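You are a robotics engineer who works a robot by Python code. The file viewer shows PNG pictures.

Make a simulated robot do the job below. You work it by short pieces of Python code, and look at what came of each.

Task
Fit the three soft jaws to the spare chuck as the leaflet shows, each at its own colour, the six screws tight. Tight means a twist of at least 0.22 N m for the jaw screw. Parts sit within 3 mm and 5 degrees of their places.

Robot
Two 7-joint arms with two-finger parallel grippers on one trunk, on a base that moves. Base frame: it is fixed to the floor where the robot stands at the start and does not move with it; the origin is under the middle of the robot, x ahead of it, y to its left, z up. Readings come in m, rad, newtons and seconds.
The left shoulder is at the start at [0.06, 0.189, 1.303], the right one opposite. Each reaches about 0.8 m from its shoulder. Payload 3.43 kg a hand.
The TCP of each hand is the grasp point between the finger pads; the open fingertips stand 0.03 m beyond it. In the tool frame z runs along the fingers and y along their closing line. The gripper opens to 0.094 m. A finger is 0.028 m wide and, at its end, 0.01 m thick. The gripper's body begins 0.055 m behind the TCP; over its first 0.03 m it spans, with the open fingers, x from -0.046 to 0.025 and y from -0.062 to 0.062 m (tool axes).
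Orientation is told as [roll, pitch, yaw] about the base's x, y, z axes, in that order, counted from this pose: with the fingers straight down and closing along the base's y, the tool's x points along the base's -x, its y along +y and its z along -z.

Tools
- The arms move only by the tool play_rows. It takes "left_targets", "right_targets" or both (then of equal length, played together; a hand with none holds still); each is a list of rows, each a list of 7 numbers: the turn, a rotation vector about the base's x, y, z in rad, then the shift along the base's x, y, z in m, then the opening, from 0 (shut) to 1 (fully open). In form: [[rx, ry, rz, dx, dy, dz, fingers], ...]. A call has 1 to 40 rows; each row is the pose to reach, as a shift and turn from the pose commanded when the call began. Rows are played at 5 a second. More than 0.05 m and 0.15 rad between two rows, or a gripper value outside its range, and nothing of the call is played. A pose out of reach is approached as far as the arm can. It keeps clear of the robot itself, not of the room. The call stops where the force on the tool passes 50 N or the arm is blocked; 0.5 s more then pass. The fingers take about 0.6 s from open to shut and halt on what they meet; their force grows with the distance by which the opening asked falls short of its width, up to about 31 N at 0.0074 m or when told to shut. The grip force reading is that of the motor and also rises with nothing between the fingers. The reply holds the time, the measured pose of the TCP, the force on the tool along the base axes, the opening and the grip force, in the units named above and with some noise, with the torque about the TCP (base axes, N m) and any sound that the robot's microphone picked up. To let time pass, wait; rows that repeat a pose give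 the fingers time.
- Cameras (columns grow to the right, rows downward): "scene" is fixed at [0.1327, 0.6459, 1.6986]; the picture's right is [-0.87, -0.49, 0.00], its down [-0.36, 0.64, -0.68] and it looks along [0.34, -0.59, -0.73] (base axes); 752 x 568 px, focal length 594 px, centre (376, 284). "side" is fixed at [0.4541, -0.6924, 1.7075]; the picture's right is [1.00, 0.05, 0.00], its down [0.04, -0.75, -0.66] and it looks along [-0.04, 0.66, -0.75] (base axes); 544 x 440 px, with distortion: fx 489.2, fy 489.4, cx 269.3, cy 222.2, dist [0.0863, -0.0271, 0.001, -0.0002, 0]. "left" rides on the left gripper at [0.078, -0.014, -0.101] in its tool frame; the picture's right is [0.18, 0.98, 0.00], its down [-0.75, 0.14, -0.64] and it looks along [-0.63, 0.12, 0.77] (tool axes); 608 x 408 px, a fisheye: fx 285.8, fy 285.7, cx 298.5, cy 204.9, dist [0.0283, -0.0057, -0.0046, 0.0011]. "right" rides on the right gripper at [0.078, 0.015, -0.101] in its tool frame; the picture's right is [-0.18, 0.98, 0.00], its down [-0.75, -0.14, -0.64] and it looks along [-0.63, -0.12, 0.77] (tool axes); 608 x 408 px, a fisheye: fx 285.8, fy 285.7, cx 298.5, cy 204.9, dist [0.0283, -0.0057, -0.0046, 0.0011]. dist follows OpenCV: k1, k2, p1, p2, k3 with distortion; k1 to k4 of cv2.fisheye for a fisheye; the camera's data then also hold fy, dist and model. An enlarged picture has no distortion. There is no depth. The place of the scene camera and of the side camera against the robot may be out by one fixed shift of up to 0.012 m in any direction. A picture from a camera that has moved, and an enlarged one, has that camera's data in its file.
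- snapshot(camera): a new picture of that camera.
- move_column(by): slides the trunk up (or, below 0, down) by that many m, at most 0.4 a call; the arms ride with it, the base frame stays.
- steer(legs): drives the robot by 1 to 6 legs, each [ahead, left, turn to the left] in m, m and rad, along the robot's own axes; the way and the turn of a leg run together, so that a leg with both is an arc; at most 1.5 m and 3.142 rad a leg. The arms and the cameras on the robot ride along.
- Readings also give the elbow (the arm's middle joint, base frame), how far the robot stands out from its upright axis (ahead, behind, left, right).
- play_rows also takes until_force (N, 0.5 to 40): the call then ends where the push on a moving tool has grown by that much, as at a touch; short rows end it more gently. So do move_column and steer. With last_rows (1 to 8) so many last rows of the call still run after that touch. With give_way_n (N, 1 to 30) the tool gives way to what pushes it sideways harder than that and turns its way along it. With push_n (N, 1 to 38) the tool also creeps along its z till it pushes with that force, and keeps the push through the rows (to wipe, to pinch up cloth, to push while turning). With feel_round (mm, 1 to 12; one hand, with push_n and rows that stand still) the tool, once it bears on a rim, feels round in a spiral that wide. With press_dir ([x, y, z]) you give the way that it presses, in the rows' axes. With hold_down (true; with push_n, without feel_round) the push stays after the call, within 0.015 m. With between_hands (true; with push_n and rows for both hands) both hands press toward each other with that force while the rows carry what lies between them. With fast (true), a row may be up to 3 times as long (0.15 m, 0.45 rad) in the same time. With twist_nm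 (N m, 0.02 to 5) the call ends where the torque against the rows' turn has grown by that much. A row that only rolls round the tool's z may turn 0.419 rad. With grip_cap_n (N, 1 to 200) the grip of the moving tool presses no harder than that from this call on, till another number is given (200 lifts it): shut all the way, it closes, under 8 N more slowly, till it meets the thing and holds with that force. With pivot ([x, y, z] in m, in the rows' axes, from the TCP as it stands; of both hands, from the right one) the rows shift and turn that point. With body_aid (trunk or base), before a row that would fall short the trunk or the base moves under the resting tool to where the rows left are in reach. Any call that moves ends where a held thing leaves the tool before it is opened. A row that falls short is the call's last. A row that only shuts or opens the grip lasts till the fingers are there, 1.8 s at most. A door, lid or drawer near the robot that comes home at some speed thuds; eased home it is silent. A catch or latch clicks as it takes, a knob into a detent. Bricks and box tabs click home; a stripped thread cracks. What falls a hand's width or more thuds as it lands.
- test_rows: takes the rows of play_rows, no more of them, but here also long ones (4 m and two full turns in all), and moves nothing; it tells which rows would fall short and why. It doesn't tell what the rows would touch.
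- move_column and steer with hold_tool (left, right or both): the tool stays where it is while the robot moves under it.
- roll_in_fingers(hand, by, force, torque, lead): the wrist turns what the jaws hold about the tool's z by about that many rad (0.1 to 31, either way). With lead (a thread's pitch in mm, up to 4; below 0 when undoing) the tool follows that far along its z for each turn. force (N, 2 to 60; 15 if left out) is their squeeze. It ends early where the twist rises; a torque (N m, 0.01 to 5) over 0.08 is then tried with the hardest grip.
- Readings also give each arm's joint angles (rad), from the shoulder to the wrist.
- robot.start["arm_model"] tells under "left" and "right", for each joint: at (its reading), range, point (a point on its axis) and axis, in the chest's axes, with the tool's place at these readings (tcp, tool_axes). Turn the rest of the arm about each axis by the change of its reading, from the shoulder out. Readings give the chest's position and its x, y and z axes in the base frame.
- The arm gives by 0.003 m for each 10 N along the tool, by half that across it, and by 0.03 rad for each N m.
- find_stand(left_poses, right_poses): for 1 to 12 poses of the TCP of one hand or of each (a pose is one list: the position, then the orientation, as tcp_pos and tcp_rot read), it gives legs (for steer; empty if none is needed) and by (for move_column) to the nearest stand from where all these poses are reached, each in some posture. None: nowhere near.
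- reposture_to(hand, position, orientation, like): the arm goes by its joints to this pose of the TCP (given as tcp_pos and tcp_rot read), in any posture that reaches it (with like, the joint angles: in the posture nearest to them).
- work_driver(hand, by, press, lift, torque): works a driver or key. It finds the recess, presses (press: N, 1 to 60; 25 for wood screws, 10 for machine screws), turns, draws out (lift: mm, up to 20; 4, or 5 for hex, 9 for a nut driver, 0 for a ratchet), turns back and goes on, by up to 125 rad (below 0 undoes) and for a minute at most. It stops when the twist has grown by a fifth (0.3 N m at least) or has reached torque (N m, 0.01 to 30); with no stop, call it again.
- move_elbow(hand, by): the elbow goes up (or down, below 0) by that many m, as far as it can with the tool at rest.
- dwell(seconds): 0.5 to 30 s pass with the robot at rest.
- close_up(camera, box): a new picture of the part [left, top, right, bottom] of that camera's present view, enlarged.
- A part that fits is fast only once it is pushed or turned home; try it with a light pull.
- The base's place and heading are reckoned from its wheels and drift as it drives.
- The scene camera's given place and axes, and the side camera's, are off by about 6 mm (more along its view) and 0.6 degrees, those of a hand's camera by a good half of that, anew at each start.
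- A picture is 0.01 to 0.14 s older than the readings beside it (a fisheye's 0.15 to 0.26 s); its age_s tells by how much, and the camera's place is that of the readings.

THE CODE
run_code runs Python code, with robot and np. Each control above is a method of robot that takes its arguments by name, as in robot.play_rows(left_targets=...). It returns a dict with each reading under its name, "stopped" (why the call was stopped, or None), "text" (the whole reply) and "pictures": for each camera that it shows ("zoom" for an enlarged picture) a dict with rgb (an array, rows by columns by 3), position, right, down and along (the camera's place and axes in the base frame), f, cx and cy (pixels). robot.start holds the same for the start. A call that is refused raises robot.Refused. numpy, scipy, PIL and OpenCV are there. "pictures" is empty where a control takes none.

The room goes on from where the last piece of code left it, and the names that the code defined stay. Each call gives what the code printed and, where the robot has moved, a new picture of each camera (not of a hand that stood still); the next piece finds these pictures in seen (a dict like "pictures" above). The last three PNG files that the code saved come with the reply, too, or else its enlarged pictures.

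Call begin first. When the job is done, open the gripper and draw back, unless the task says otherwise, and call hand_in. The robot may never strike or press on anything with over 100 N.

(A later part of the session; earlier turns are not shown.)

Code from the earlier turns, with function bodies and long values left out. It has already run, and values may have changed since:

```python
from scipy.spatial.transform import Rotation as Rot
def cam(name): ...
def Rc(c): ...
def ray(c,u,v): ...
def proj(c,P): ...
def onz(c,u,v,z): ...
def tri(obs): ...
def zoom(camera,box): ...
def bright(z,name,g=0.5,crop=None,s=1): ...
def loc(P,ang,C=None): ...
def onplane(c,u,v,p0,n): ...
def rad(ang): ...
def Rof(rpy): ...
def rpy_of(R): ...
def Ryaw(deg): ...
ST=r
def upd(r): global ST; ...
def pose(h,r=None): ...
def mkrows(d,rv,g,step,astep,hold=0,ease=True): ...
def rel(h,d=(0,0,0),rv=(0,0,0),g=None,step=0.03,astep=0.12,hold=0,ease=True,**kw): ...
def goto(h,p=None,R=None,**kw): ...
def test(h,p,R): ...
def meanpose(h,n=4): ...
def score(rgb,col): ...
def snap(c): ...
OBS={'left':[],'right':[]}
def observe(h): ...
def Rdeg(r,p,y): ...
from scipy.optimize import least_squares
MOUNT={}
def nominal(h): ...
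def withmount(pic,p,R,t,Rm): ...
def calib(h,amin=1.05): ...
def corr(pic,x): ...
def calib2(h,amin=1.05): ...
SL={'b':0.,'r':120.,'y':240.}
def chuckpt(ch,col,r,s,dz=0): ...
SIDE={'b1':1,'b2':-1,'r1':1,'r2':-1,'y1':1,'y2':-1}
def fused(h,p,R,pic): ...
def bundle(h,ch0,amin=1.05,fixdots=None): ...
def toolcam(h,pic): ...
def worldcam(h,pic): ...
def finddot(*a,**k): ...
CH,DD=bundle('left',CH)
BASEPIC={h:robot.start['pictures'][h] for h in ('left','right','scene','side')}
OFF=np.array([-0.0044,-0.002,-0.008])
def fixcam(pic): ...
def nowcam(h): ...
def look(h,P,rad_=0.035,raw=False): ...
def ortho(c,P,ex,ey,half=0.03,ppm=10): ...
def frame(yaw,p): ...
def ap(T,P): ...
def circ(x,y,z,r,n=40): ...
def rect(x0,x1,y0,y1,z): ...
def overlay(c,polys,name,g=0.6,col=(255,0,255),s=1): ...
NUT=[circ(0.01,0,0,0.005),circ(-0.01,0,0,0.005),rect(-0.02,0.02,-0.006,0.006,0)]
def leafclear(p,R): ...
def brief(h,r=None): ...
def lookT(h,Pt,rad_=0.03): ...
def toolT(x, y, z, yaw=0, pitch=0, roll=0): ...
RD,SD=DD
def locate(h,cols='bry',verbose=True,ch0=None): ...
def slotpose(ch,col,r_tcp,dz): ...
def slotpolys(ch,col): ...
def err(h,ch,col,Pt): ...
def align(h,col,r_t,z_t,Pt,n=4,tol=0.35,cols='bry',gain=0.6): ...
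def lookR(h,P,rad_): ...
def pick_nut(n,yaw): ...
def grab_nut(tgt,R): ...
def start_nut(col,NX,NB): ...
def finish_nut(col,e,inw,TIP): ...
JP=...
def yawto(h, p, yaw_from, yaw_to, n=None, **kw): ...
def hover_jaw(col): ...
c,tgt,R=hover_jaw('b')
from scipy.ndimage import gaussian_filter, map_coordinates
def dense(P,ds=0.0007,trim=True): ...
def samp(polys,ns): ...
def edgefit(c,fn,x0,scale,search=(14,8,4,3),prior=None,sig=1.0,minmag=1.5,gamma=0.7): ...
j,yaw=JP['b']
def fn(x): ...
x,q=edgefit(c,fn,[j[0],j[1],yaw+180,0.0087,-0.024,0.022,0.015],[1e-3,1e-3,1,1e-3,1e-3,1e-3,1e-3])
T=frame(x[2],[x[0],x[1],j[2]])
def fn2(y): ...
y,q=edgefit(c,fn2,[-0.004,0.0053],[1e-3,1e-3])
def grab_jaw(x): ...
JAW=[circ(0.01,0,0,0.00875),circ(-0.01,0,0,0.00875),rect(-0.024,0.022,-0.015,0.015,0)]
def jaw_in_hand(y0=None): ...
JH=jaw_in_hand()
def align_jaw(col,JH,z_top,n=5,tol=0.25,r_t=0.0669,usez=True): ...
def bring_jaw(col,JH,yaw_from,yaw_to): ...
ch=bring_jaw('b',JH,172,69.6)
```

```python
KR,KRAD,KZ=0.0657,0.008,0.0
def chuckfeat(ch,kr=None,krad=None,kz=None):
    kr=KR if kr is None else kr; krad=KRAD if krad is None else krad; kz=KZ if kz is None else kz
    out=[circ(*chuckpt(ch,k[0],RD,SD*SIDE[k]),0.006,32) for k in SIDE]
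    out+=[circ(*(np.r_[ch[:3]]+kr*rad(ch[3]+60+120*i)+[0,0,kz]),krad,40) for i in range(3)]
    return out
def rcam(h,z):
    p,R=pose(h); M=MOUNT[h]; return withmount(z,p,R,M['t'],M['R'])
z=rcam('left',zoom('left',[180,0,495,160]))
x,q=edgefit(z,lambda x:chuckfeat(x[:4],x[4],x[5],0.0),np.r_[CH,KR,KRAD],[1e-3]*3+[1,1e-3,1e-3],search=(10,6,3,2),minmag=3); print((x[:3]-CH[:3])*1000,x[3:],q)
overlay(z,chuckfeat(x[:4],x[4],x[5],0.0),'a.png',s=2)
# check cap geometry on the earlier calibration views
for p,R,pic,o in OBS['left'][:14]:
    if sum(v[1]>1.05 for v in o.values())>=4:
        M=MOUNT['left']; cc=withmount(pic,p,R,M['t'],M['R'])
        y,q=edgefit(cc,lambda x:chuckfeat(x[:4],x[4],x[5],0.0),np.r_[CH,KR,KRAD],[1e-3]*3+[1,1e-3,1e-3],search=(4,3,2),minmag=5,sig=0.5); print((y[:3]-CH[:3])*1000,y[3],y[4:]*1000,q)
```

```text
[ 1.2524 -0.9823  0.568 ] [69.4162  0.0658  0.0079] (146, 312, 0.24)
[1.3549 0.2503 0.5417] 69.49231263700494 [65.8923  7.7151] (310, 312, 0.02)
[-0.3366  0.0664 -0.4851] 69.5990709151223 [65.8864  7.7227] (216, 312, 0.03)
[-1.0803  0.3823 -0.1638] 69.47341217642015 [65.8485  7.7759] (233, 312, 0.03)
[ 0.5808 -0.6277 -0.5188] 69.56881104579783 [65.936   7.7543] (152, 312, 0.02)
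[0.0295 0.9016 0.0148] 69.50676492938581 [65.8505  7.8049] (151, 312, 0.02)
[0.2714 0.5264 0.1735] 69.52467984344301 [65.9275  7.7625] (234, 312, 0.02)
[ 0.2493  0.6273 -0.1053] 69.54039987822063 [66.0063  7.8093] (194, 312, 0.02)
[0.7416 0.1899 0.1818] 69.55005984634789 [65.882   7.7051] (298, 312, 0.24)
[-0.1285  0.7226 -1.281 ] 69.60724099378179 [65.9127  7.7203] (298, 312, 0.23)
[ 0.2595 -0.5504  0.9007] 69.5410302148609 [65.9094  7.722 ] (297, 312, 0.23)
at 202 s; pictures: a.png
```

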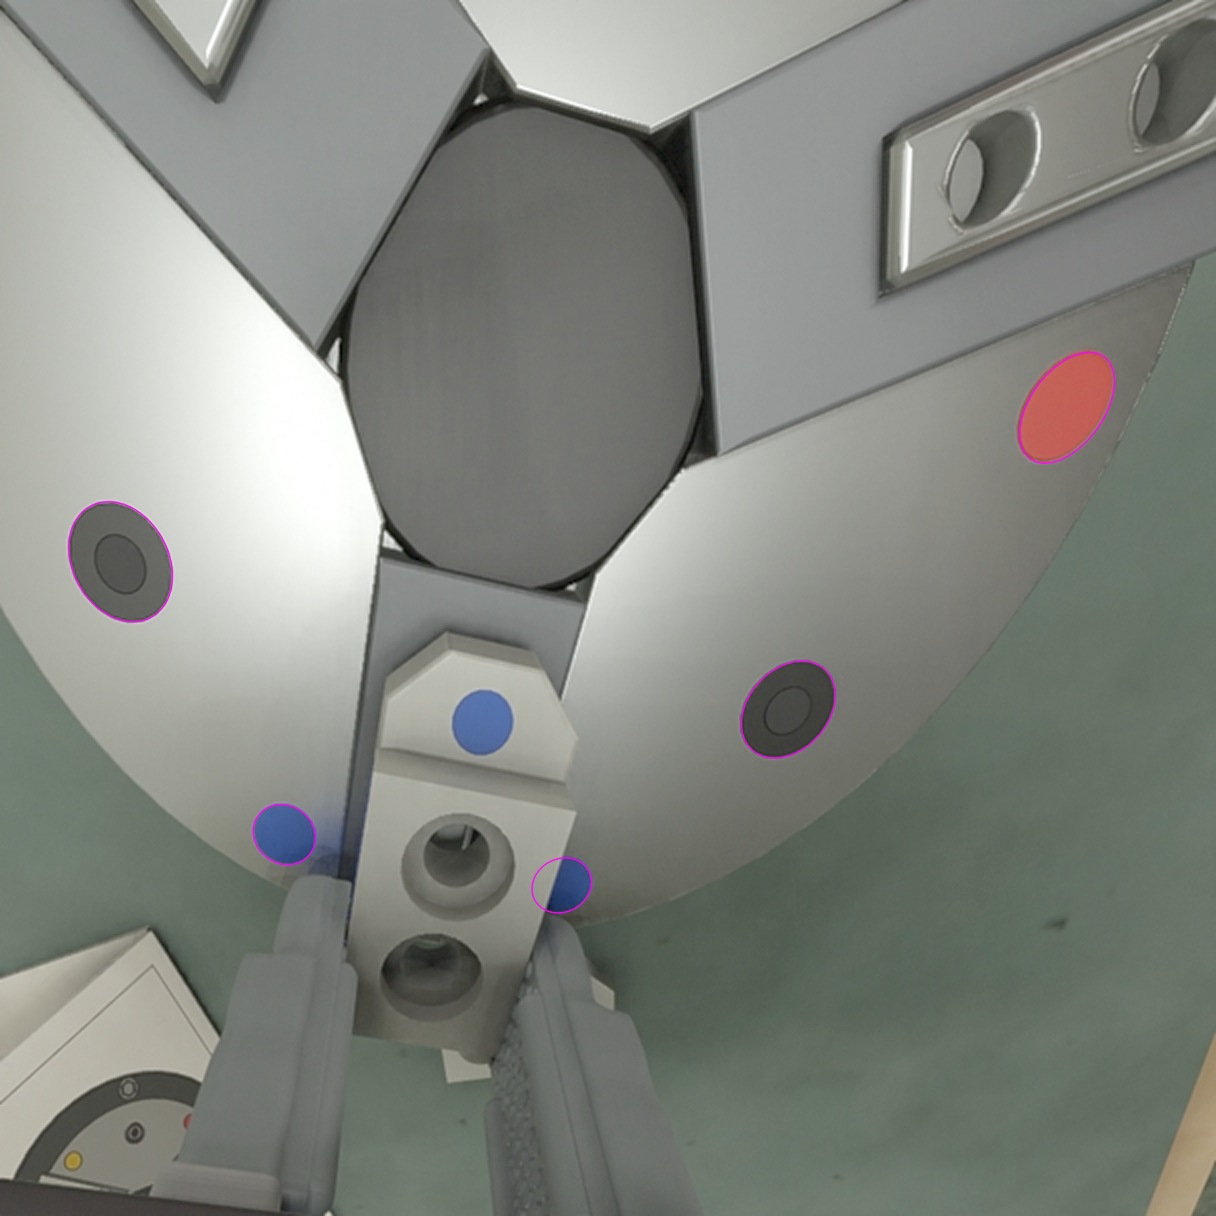

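```python
KR,KRAD=0.0659,0.0079
locate_dots=locate
def locate(h,cols=None,verbose=True,box=(170,0,480,160),save=None,ch0=None):
    upd(robot.dwell(seconds=0.5)); z=rcam(h,zoom(h,box)); ch0=CH if ch0 is None else ch0
    x,q=edgefit(z,lambda x:chuckfeat(x),ch0,[1e-3]*3+[1],search=(12,6,3,2),minmag=3)
    if verbose or q[0]<70 or q[2]>0.5 or abs(x[3]-CH[3])>0.6: print('locate',(x[:3]-CH[:3])*1000,round(x[3]-CH[3],2),q)
    if save: overlay(z,chuckfeat(x),save)
    return x
ch=align_jaw('b',JH,0.032)
r=rel('left',[0,0,-0.009],step=0.0008,ease=False,until_force=4); brief('left')
ch=locate('left'); JH=jaw_in_hand(JH); print(err('left',ch,'b',JH[:3]))
c=look('scene',chuckpt(ch,'b',0.07,0,0.01),0.045); overlay(c,[],'b.png',0.5);
```

```text
r,s,z [67.55  1.3  34.71] rot [-0.04 -0.11  0.04]
  r,s,z [67.04  0.01 32.72] rot [-0.04 -0.11  0.02]
left t=206.9 p=[0.5928 0.0064 1.0116] rpy=[ 0.   0.  69.6] F=[1.1, -0.1, -1.4] T=[0.03, 0.01, 0.01] w=0.0295 g=31.0 | stopped in row 12 (left hand): the force on the tool changed by as much as was asked; the commanded pose now lies on the row's line, as far along as the tool got
locate [-0.1755 -0.0733 -0.0509] -0.15 (147, 312, 0.25)
in hand [17.5366  0.0326 13.4453] [-0.1392  0.1255 -0.1196] (188, 191, 0.24)
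[67.5454  0.395  25.9849]
at 207 s; pictures: scene, left, side, b.png
```

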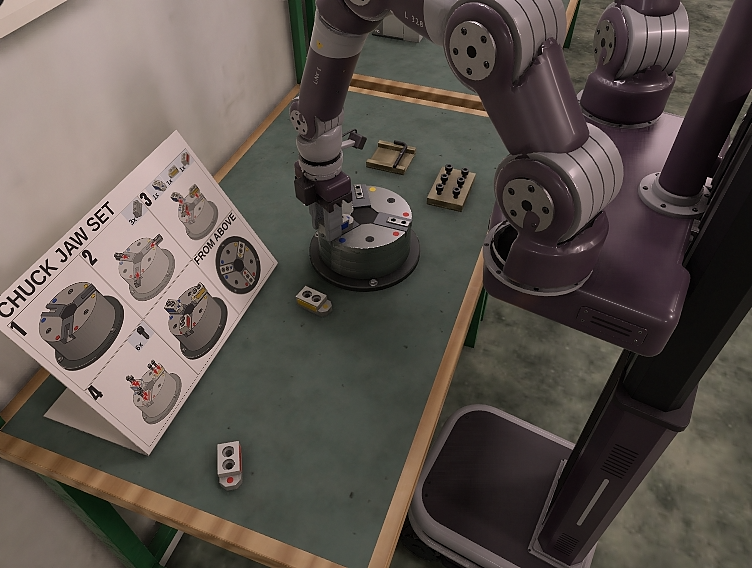

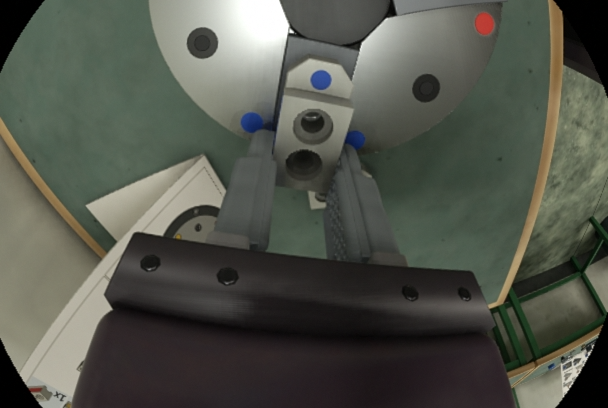

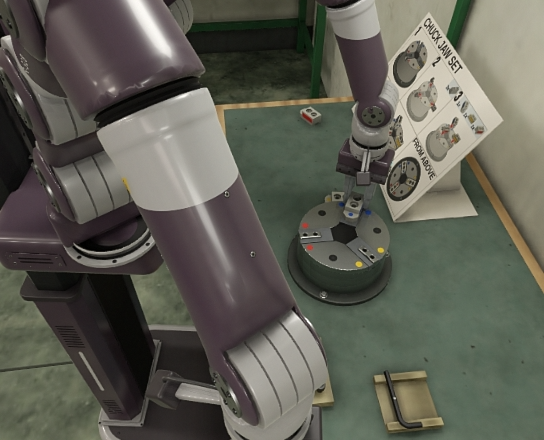

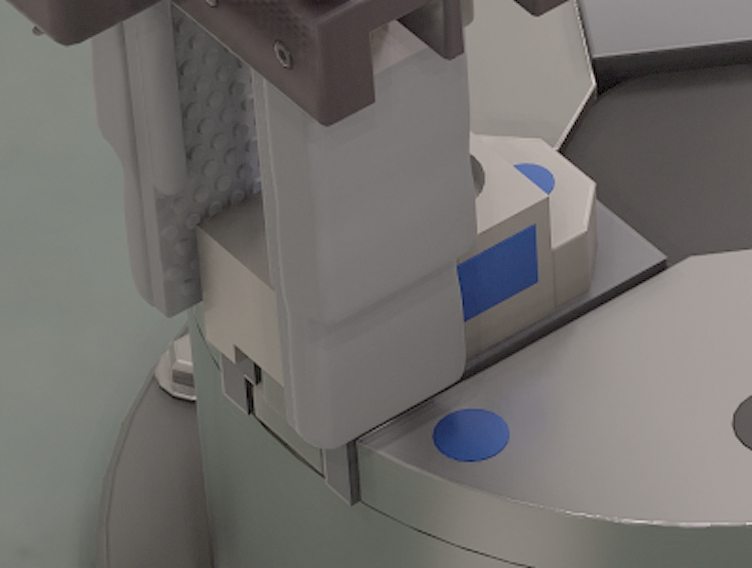

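```python
def nudge_jaw(col,JH,r_t=0.0669,n=6,tol=0.18):
    for i in range(n+1):
        ch=locate('left',verbose=False); e=err('left',ch,col,JH[:3]); print('  r,s,z',np.round(e,2),ST['left_mean force'])
        if abs(e[0]-r_t*1000)<tol or i==n: break
        a=ch[3]+SL[col]
        rel('left',rad(a)*(r_t-e[0]/1000)*0.7-rad(a+90)*e[1]/1000*0.4,step=0.002,hold=1)
    return ch
def topview(h,col,r=0.067,camz=0.150,save='a.png',yaw=None):
    # camera straight above the point
    M=MOUNT[h]; R=Ryaw(CH[3]+SL[col] if yaw is None else yaw)
    P=chuckpt(CH,col,r,0,0.026); p=P+[0,0,camz]-R@M['t']
    goto(h,p,R,step=0.02,hold=1)
    ch=locate(h,box=(150,0,470,110))
    c=lookR(h,P,0.03); return ch,c
ch=nudge_jaw('b',JH)
rel('left',g=0.45,hold=2); brief('left')
rel('left',[0,0,0.03],step=0.01,hold=1)
ch=locate('left')
def fit_jaw(h,ch,col,save='a.png'):
    c=lookR(h,chuckpt(ch,col,0.067,0,0.026),0.03)
    f=lambda y:[ap(frame(ch[3]+SL[col]+180+y[3],chuckpt(ch,col,y[0],y[1],y[2])),q) for q in JAW]
    y,q=edgefit(c,f,[0.067,0,0.026,0],[1e-3]*3+[1],search=(14,8,4,3),prior=[0.01,0.01,0.0002,3]); print('jaw',col,y[:3]*1000,y[3],q)
    if save: overlay(c,[ap(frame(ch[3]+SL[col],chuckpt(ch,col,0.0669,0,0.0054)),q) for q in NUT[:2]]+f(y),save)
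    return y
y=fit_jaw('left',ch,'b')
```

```text
r,s,z [67.54  0.39 25.99] [-0.14, 0.07, -0.32]
  r,s,z [66.86  0.42 25.99] [0.4, -0.28, -0.69]
left t=209.9 p=[0.5919 0.0057 1.0118] rpy=[ 0.1  0.  69.6] F=[0.05, -0.19, 0.26] T=[0.04, 0.03, 0.0] w=0.0426 g=0.0
locate [-1.2702  0.4524  0.1601] -0.08 (162, 312, 0.25)
jaw b [66.8719  0.1142 26.3206] -0.09824193830923122 (298, 298, 0.24)
at 212 s; pictures: scene, left, side, a.png
```

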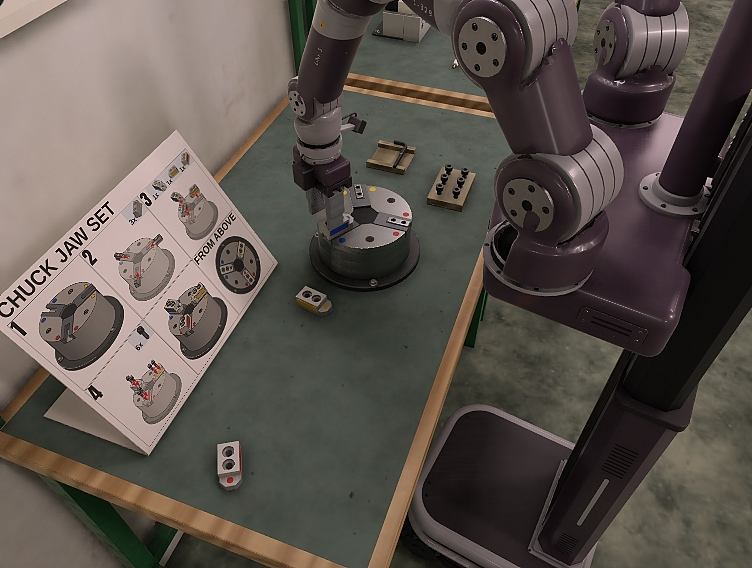

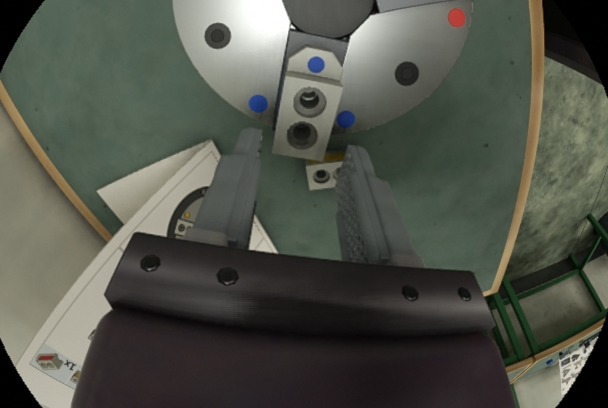

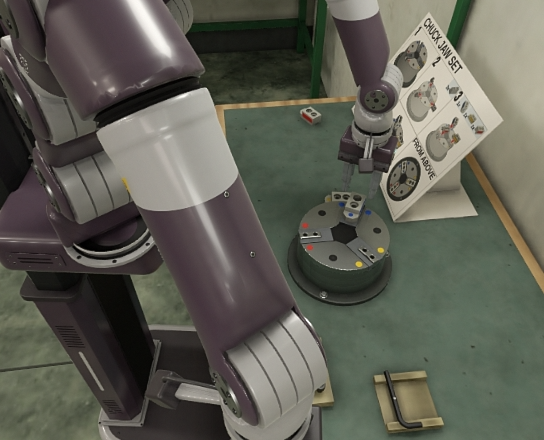

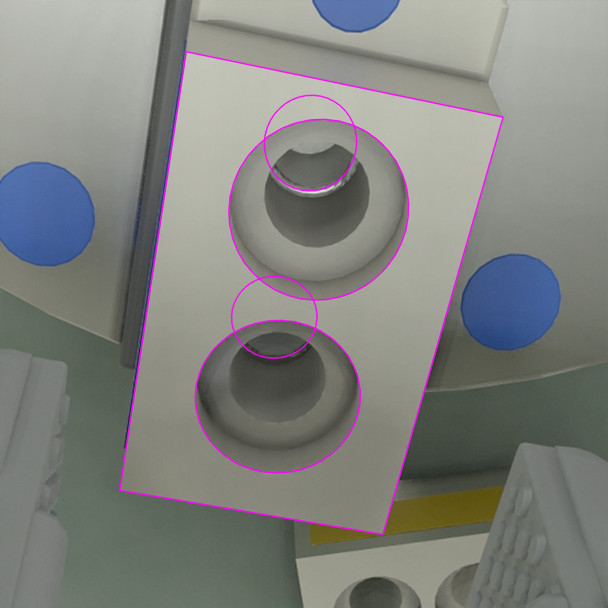

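```python
def holeview(h,col,save='a.png',yaw=None,tilt=12):
    M=MOUNT[h]; yaw=CH[3]+SL[col] if yaw is None else yaw
    R=Ryaw(yaw)@Rot.from_euler('y',tilt,degrees=True).as_matrix()
    P=chuckpt(CH,col,0.067,0,0.026); p=P+[0,0,0.15]-R@M['t']
    return p,R,P
p,R,P=holeview('left','b'); print(p,np.degrees(rpy_of(R)),leafclear(p,R),proj(withmount(BASEPIC['left'],p,R,MOUNT['left']['t'],MOUNT['left']['R']),P))
goto('left',p,R,step=0.02,hold=2)
c=lookR('left',P,0.022); overlay(c,[],'a.png',0.5);
```

```text
[0.5887 0.0468 1.0342] [ 0.     12.     69.5747] 0.1076199905382799 [[286.1737  63.3976]]
at 213 s; pictures: scene, left, side, a.png
```

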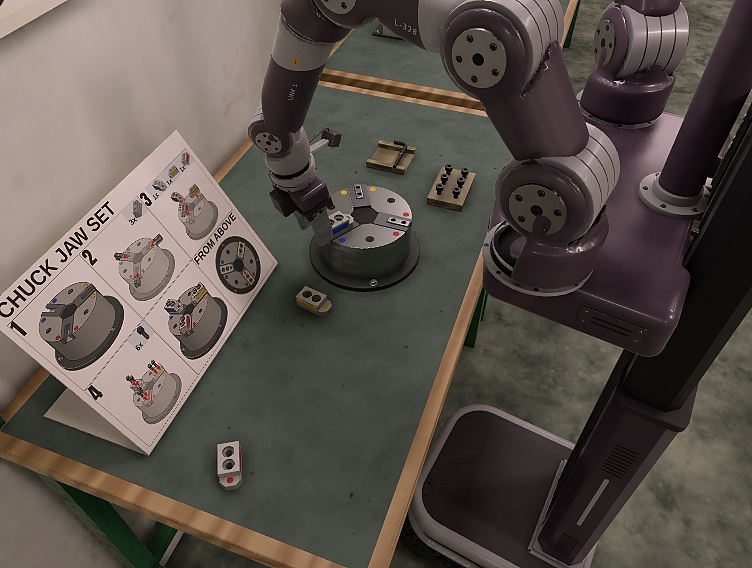

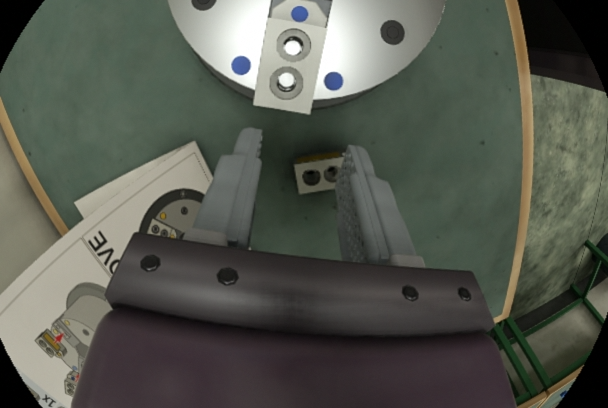

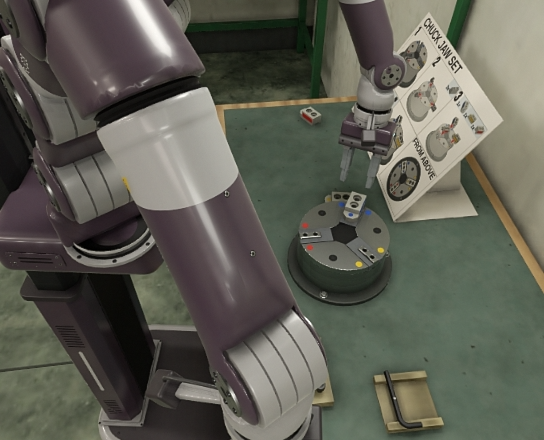

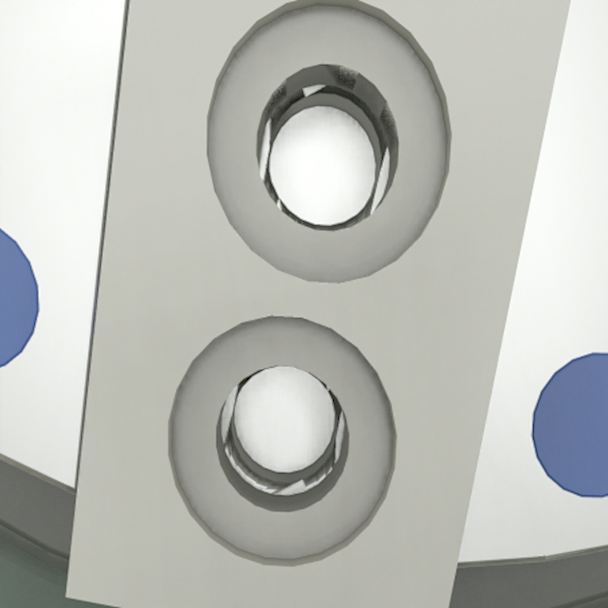

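```python
def fit_loose(c,col):
    j,yaw=JP[col]
    f=lambda x:[ap(frame(x[2],[x[0],x[1],j[2]]),q) for q in JAW]
    x,q=edgefit(c,f,[j[0],j[1],yaw+180],[1e-3,1e-3,1],search=(18,10,5,3)); print((x[:2]-j[:2])*1000,x[2]-yaw-180,q); overlay(c,f(x),'a.png'); return x,q
def grab_jaw(x):
    R=Ryaw(x[2]-180); tgt=np.r_[x[:2],0]-0.017*R[:,0]
    r=goto('left',np.r_[tgt[:2],0.9175],R,step=0.005,hold=1,until_force=4); brief('left')
    if r['stopped']: return
    rel('left',g=0.42,hold=1)
    rel('left',g=0.0,hold=3); brief('left')
    rel('left',[0,0,0.03],step=0.01); rel('left',[0,0,0.11],step=0.04,hold=2); brief('left')
    return jaw_in_hand()
j,yaw=JP['y']; tgt=j-0.017*Ryaw(yaw)[:,0]; print('leaf',leafclear(np.r_[tgt[:2],0.917],Ryaw(yaw)))
rel('left',[0,0.02,0.03])
goto('left',np.r_[tgt[:2],1.06],Ryaw(yaw),g=0.55)
c,tgt,R=hover_jaw('y'); x,q=fit_loose(c,'y')
c=look('scene',[0.59,0.04,0.99],0.08); overlay(c,[],'b.png',0.5);
```

```text
leaf 0.059930355154468144
left t=219.1 p=[0.5895 0.0919 0.9604] rpy=[ 0.1  0.3 -0.7] F=[0.0, -0.7, 0.1] T=[-0.01, 0.03, -0.03] w=0.0549 g=0.1
[0.5943 0.4049] 0.2922371982677987 (298, 298, 0.25)
at 219 s; pictures: scene, left, side, a.png, b.png
```

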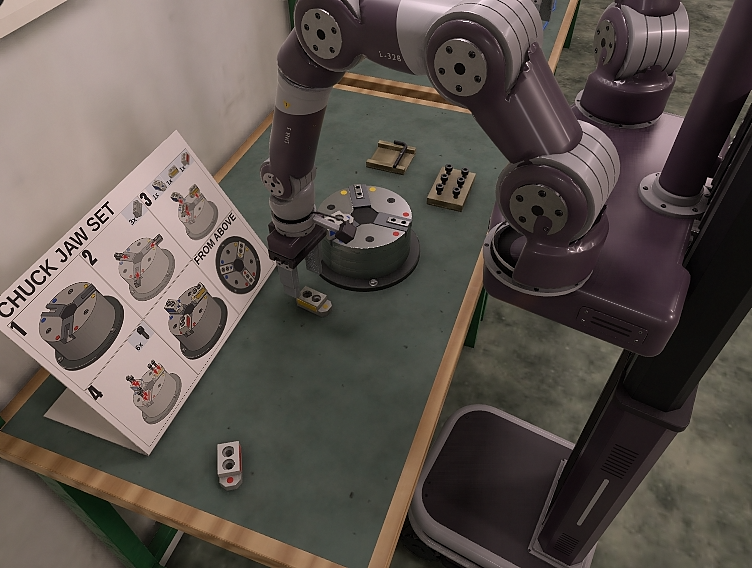

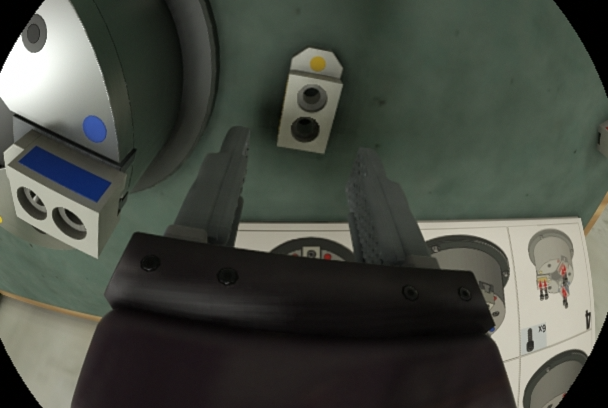

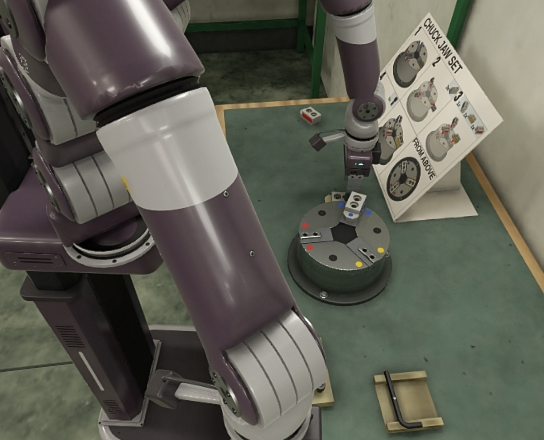

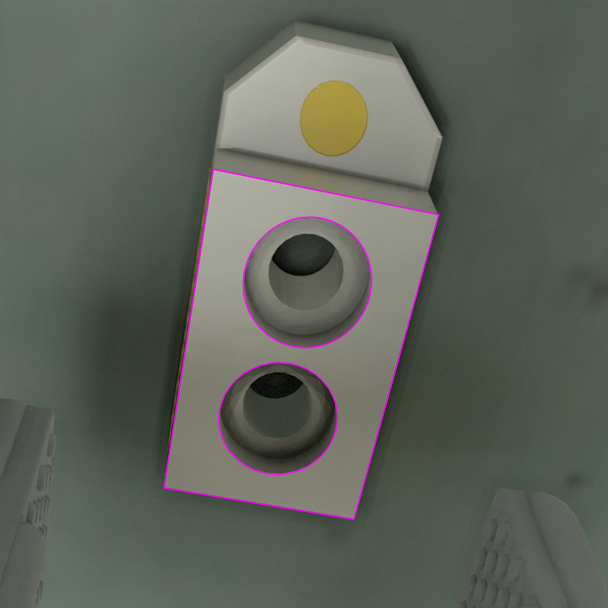

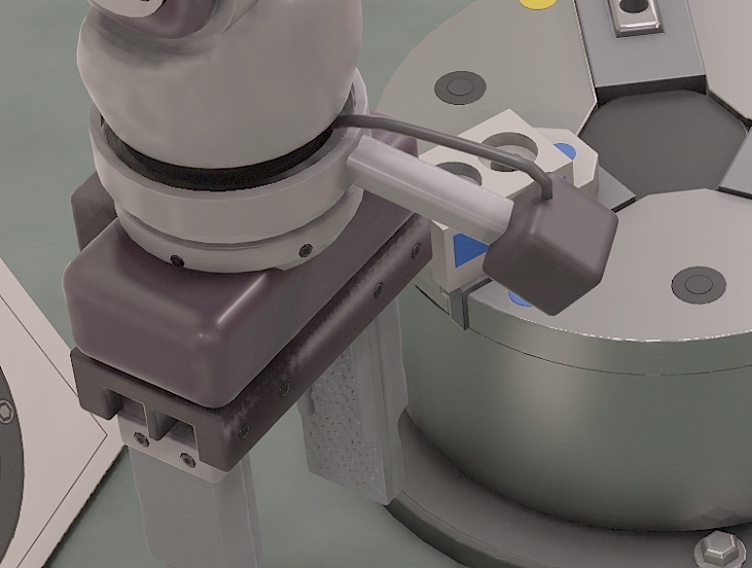

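```python
JH=grab_jaw(x)
if JH is not None:
    rel('left',[0,0,0.015])
    ch=bring_jaw('y',JH,-1,-50.4)
    ch=locate('left',save='a.png')
```

```text
left t=221.6 p=[0.5884 0.095  0.9186] rpy=[-0.1 -0.3 -0.7] F=[0.8, -1.0, 0.0] T=[0.0, 0.04, 0.01] w=0.0549 g=0.0
left t=223.8 p=[0.5884 0.0946 0.9174] rpy=[ 0.1 -0.1 -0.7] F=[-0.72, 0.0, 0.97] T=[0.02, 0.04, -0.04] w=0.0295 g=31.2
left t=226.7 p=[0.5903 0.0949 1.0586] rpy=[-0.1 -0.2 -0.8] F=[-0.07, -0.39, -0.42] T=[-0.02, -0.01, 0.01] w=0.0295 g=31.1
in hand [16.7981 -0.0695 14.5909] [ 0.5037 -0.0544  0.01  ] (190, 191, 0.24)
left t=230.8 p=[ 0.6153 -0.1374  1.0196] rpy=[  0.2   0.  -50.6] F=[0.7, 0.0, -1.3] T=[-0.04, 0.0, 0.01] w=0.0295 g=30.9
  r,s,z [66.93  0.03 33.62] rot [-0.15  0.18 -0.27]
  r,s,z [67.03  0.12 32.22] rot [-0.15  0.18 -0.27]
locate [-0.2213  0.2286  1.1557] 0.07 (169, 312, 0.25)
at 233 s; pictures: scene, left, side, a.png
```

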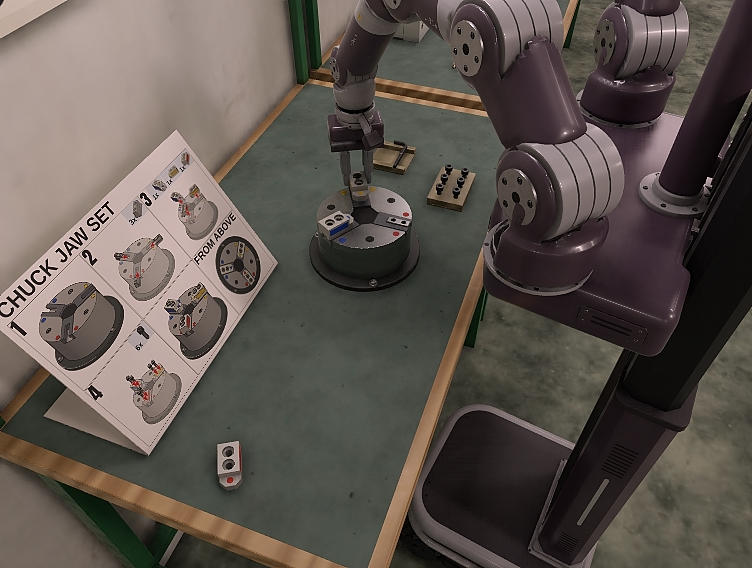

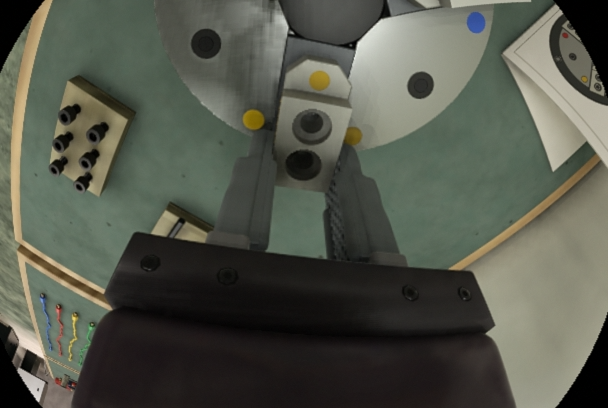

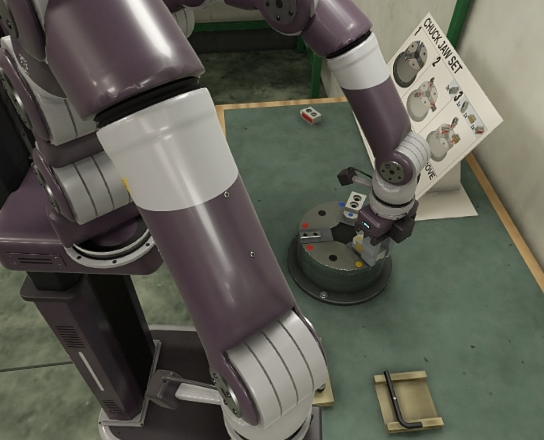

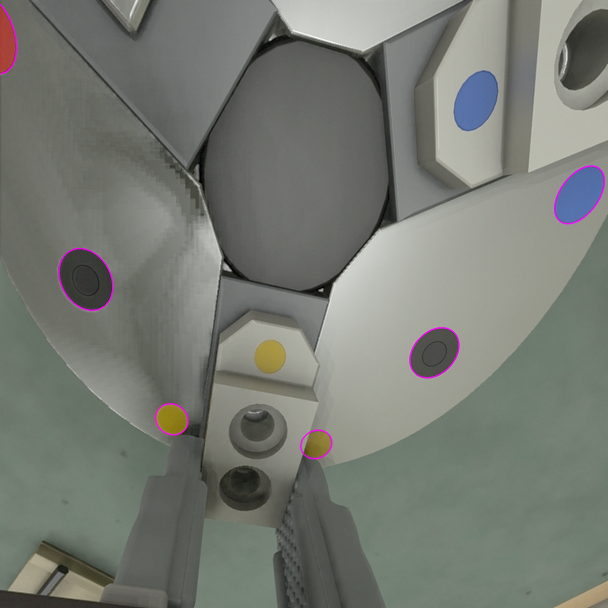

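```python
def seat_jaw(col,JH):
    r=rel('left',[0,0,-0.0095],step=0.0008,ease=False,until_force=4); brief('left')
    ch=locate('left',verbose=False); JH=jaw_in_hand(JH); e=err('left',ch,col,JH[:3]); print(e)
    if e[2]>26.9: print('not seated'); return
    nudge_jaw(col,JH)
    rel('left',g=0.45,hold=2)
    rel('left',[0,0,0.03],step=0.01,hold=1)
    ch=locate('left'); return fit_jaw('left',ch,col)
y=seat_jaw('y',JH)
```

```text
left t=235.1 p=[ 0.6162 -0.1354  1.0146] rpy=[  0.1   0.1 -50.6] F=[-0.9, 0.1, -0.1] T=[-0.03, 0.04, -0.02] w=0.0295 g=31.0 | stopped in row 9 (left hand): the force on the tool changed by as much as was asked; the commanded pose now lies on the row's line, as far along as the tool got
in hand [16.851  -0.0796 14.5285] [ 0.5098 -0.1571 -0.0217] (191, 191, 0.24)
[67.6827  0.8237 28.766 ]
not seated
at 236 s; pictures: scene, left, side, 385_zoom.png, 386_zoom.png
```

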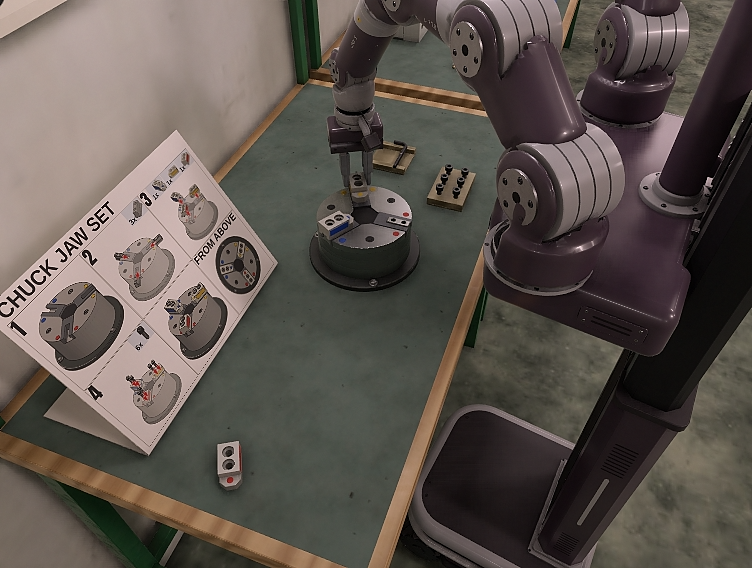

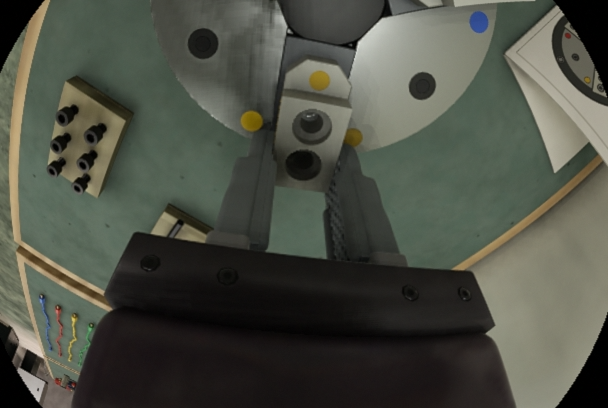

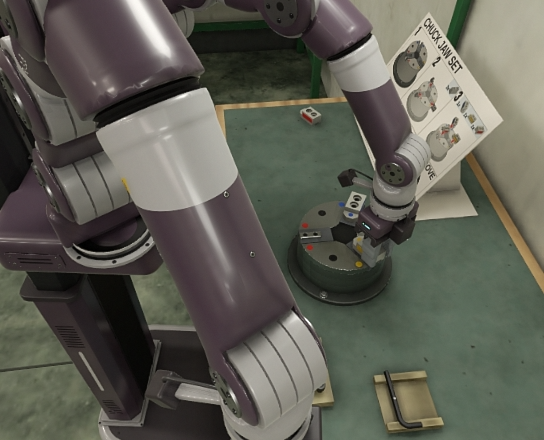

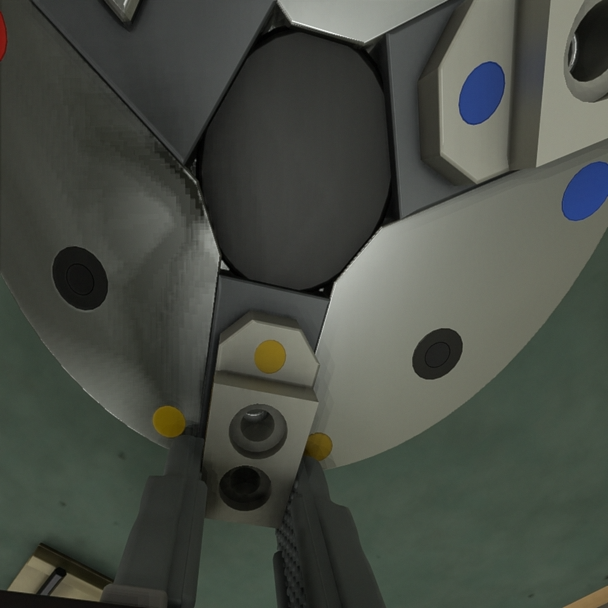

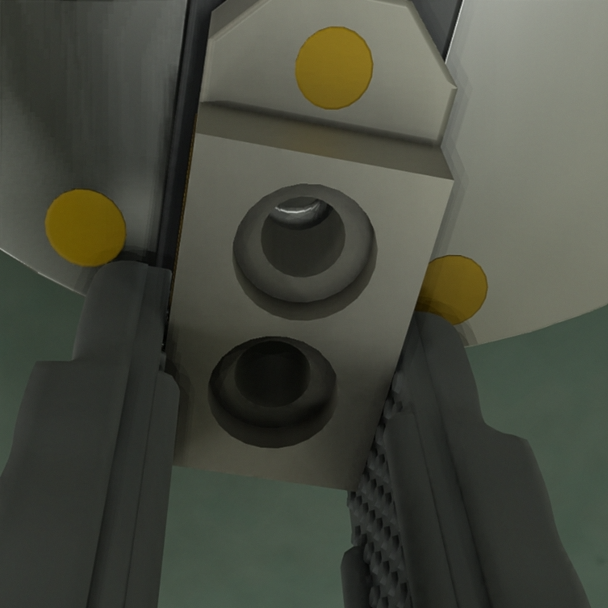

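```python
def seat_jaw(col,JH,tries=5):
    a=CH[3]+SL[col]
    for t in range(tries):
        ch=locate('left',verbose=False); e=err('left',ch,col,JH[:3]); print(' before',np.round(e,2))
        if e[2]<26.7: break
        if abs(e[1])>0.3:
            rel('left',rad(a)*(0.0669-e[0]/1000)*0.7-rad(a+90)*e[1]/1000*0.8+[0,0,0.0003],step=0.002,hold=1)
            ch=locate('left',verbose=False); e=err('left',ch,col,JH[:3]); print(' moved',np.round(e,2))
        r=rel('left',[0,0,-(e[2]-26+3)/1000],step=0.0008,ease=False,until_force=4); brief('left')
    ch=locate('left',verbose=False); JH=jaw_in_hand(JH); e=err('left',ch,col,JH[:3]); print(e)
    if e[2]>26.7: print('not seated'); return
    nudge_jaw(col,JH)
    rel('left',g=0.45,hold=2)
    rel('left',[0,0,0.03],step=0.01,hold=1)
    ch=locate('left'); return fit_jaw('left',ch,col)
y=seat_jaw('y',JH)
```

```text
before [67.5   0.92 28.86]
 moved [66.66  0.54 28.76]
left t=239.2 p=[ 0.6159 -0.1377  1.0125] rpy=[  0.2   0.1 -50.6] F=[-0.3, 0.2, -0.6] T=[-0.04, 0.04, 0.0] w=0.0295 g=30.8 | stopped in row 8 (left hand): the force on the tool changed by as much as was asked; the commanded pose now lies on the row's line, as far along as the tool got
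 before [67.76  0.44 26.16]
in hand [16.8502 -0.0723 14.5284] [ 0.4899 -0.1505 -0.0076] (191, 191, 0.23)
[67.7127  0.4387 26.2238]
  r,s,z [67.71  0.44 26.22] [-0.72, -0.22, 0.02]
  r,s,z [67.05  0.   26.29] [0.16, -0.13, -0.16]
locate [0.8837 1.53   0.1126] 0.04 (191, 312, 0.24)
jaw y [66.7799  0.2568 26.2227] 0.2772979797197086 (298, 298, 0.24)
at 245 s; pictures: scene, left, side, a.png
```

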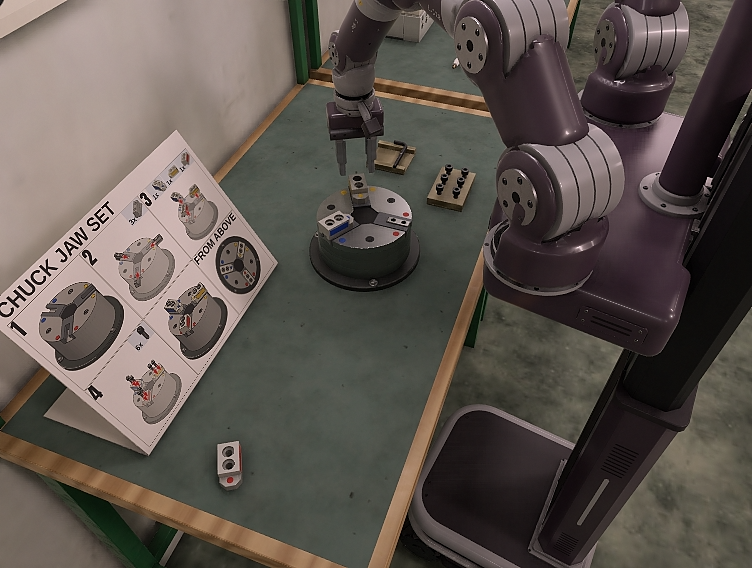

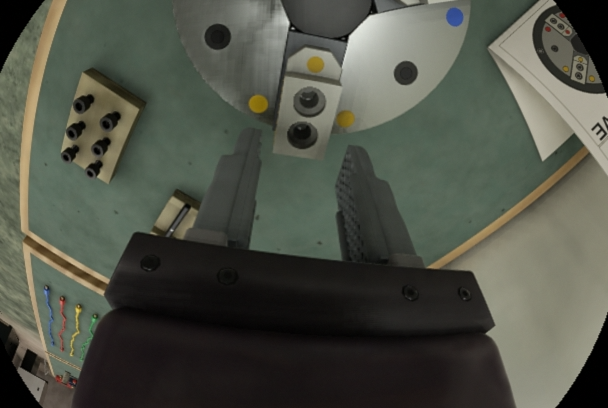

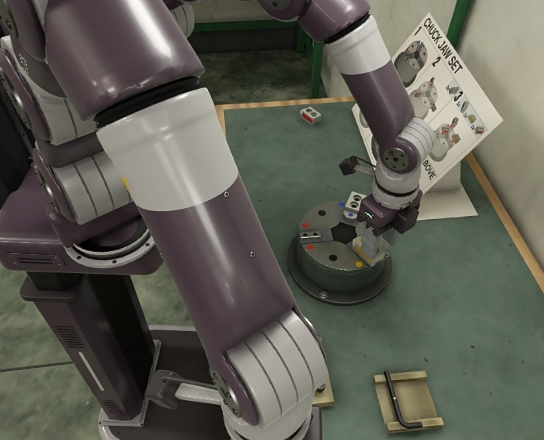

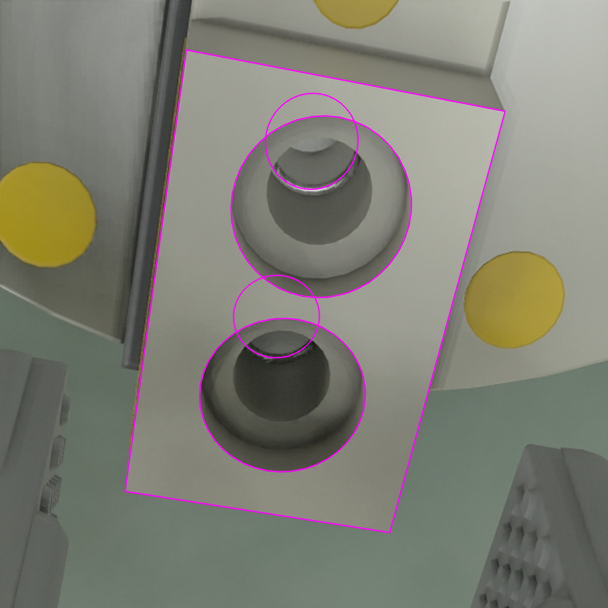

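```python
rel('left',[-0.02,0.02,0.035])
j,yaw=JP['r']; tgt=j-0.017*Ryaw(yaw)[:,0]; print('leaf',leafclear(np.r_[tgt[:2],0.917],Ryaw(yaw)))
goto('left',[0.53,0.1,1.07],Ryaw(yaw),step=0.04,g=0.58)
goto('left',np.r_[tgt[:2],1.04],Ryaw(yaw),step=0.04)
c,tgt,R=hover_jaw('r'); x,q=fit_loose(c,'r')
JH=None
if q[2]<0.4 and q[0]>280: JH=grab_jaw(x)
if JH is not None:
    goto('left',[0.49,0.12,1.07],Ryaw(-110),step=0.04,astep=0.14)
    ch=bring_jaw('r',JH,-110,-170.4)
    ch=locate('left',save='b.png')
```

```text
leaf 0.06469454074690613
left t=251.8 p=[0.5159 0.3945 0.9613] rpy=[ -0.1   0.1 -50.2] F=[0.7, -0.2, -0.5] T=[0.02, -0.05, 0.03] w=0.0550 g=0.1
[0.3969 2.0304] 0.6365695658375898 (267, 298, 0.49)
at 252 s; pictures: scene, left, side, a.png
```

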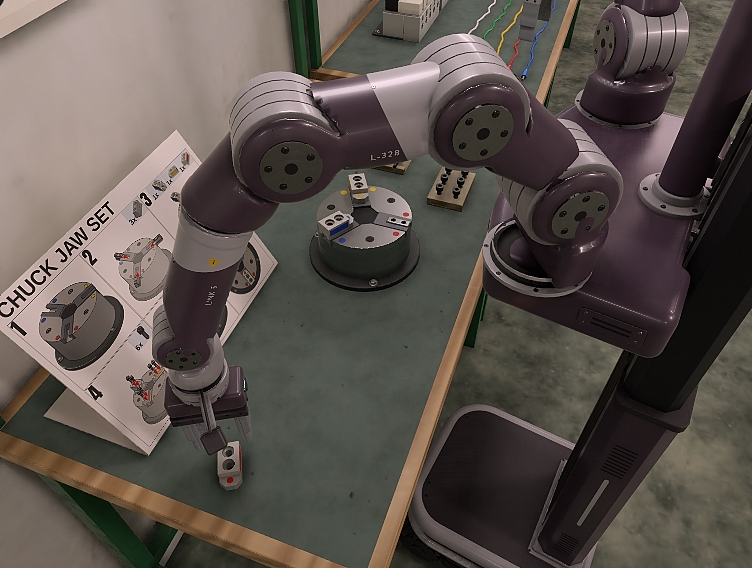

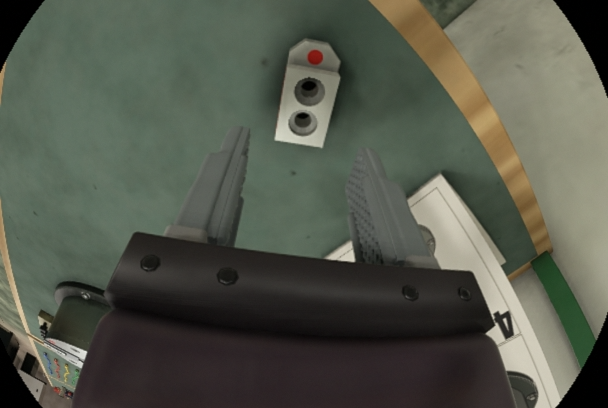

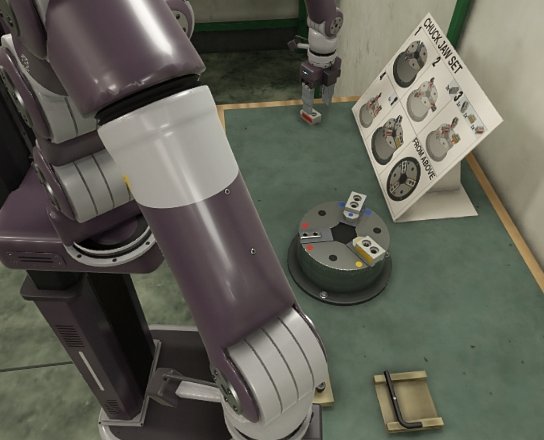

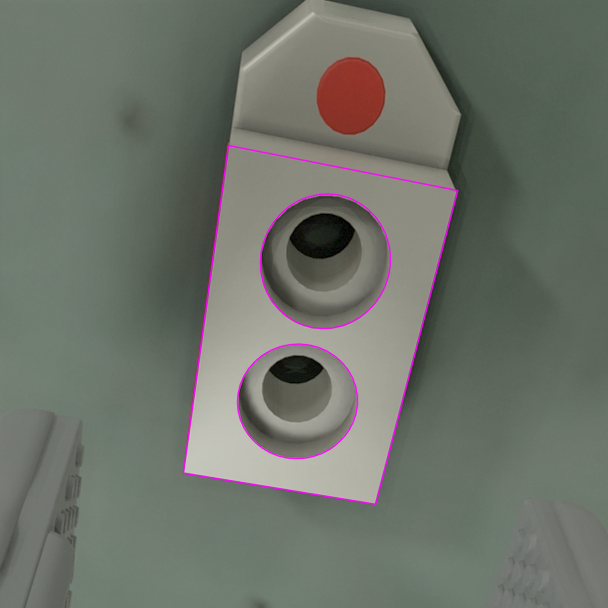

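```python
JH=grab_jaw(x)
if JH is not None:
    goto('left',[0.49,0.12,1.07],Ryaw(-110),step=0.04,astep=0.14)
    ch=bring_jaw('r',JH,-110,-170.4)
    ch=locate('left',save='b.png')
```

```text
left t=254.4 p=[0.5131 0.3948 0.917 ] rpy=[ -0.2   0.2 -49.6] F=[-1.2, 0.5, 0.3] T=[-0.02, -0.01, 0.01] w=0.0550 g=0.1
left t=256.4 p=[0.5127 0.3948 0.9173] rpy=[  0.3   0.2 -49.6] F=[-0.11, 0.03, 0.27] T=[0.01, 0.02, 0.0] w=0.0299 g=30.8
left t=259.2 p=[0.5137 0.396  1.0575] rpy=[  0.4   0.2 -49.6] F=[-0.21, -0.43, -0.43] T=[0.01, -0.01, 0.01] w=0.0299 g=31.1
in hand [16.387   0.1112 13.996 ] [-0.2407 -0.042  -0.0042] (183, 191, 0.23)
left t=266.2 p=[ 0.4795 -0.0861  1.0218] rpy=[   0.1    0.1 -170.1] F=[-0.3, -0.3, -1.3] T=[-0.02, 0.03, -0.01] w=0.0299 g=30.8
  r,s,z [68.52 -0.69 36.1 ] rot [ 0.04  0.12 -0.01]
  r,s,z [67.15 -0.48 32.55] rot [ 0.04  0.12 -0.01]
  r,s,z [66.68 -0.33 31.55] rot [ 0.04  0.12 -0.02]
locate [0.2317 0.1803 0.1212] 0.06 (168, 312, 0.25)
at 269 s; pictures: scene, left, side, b.png
```

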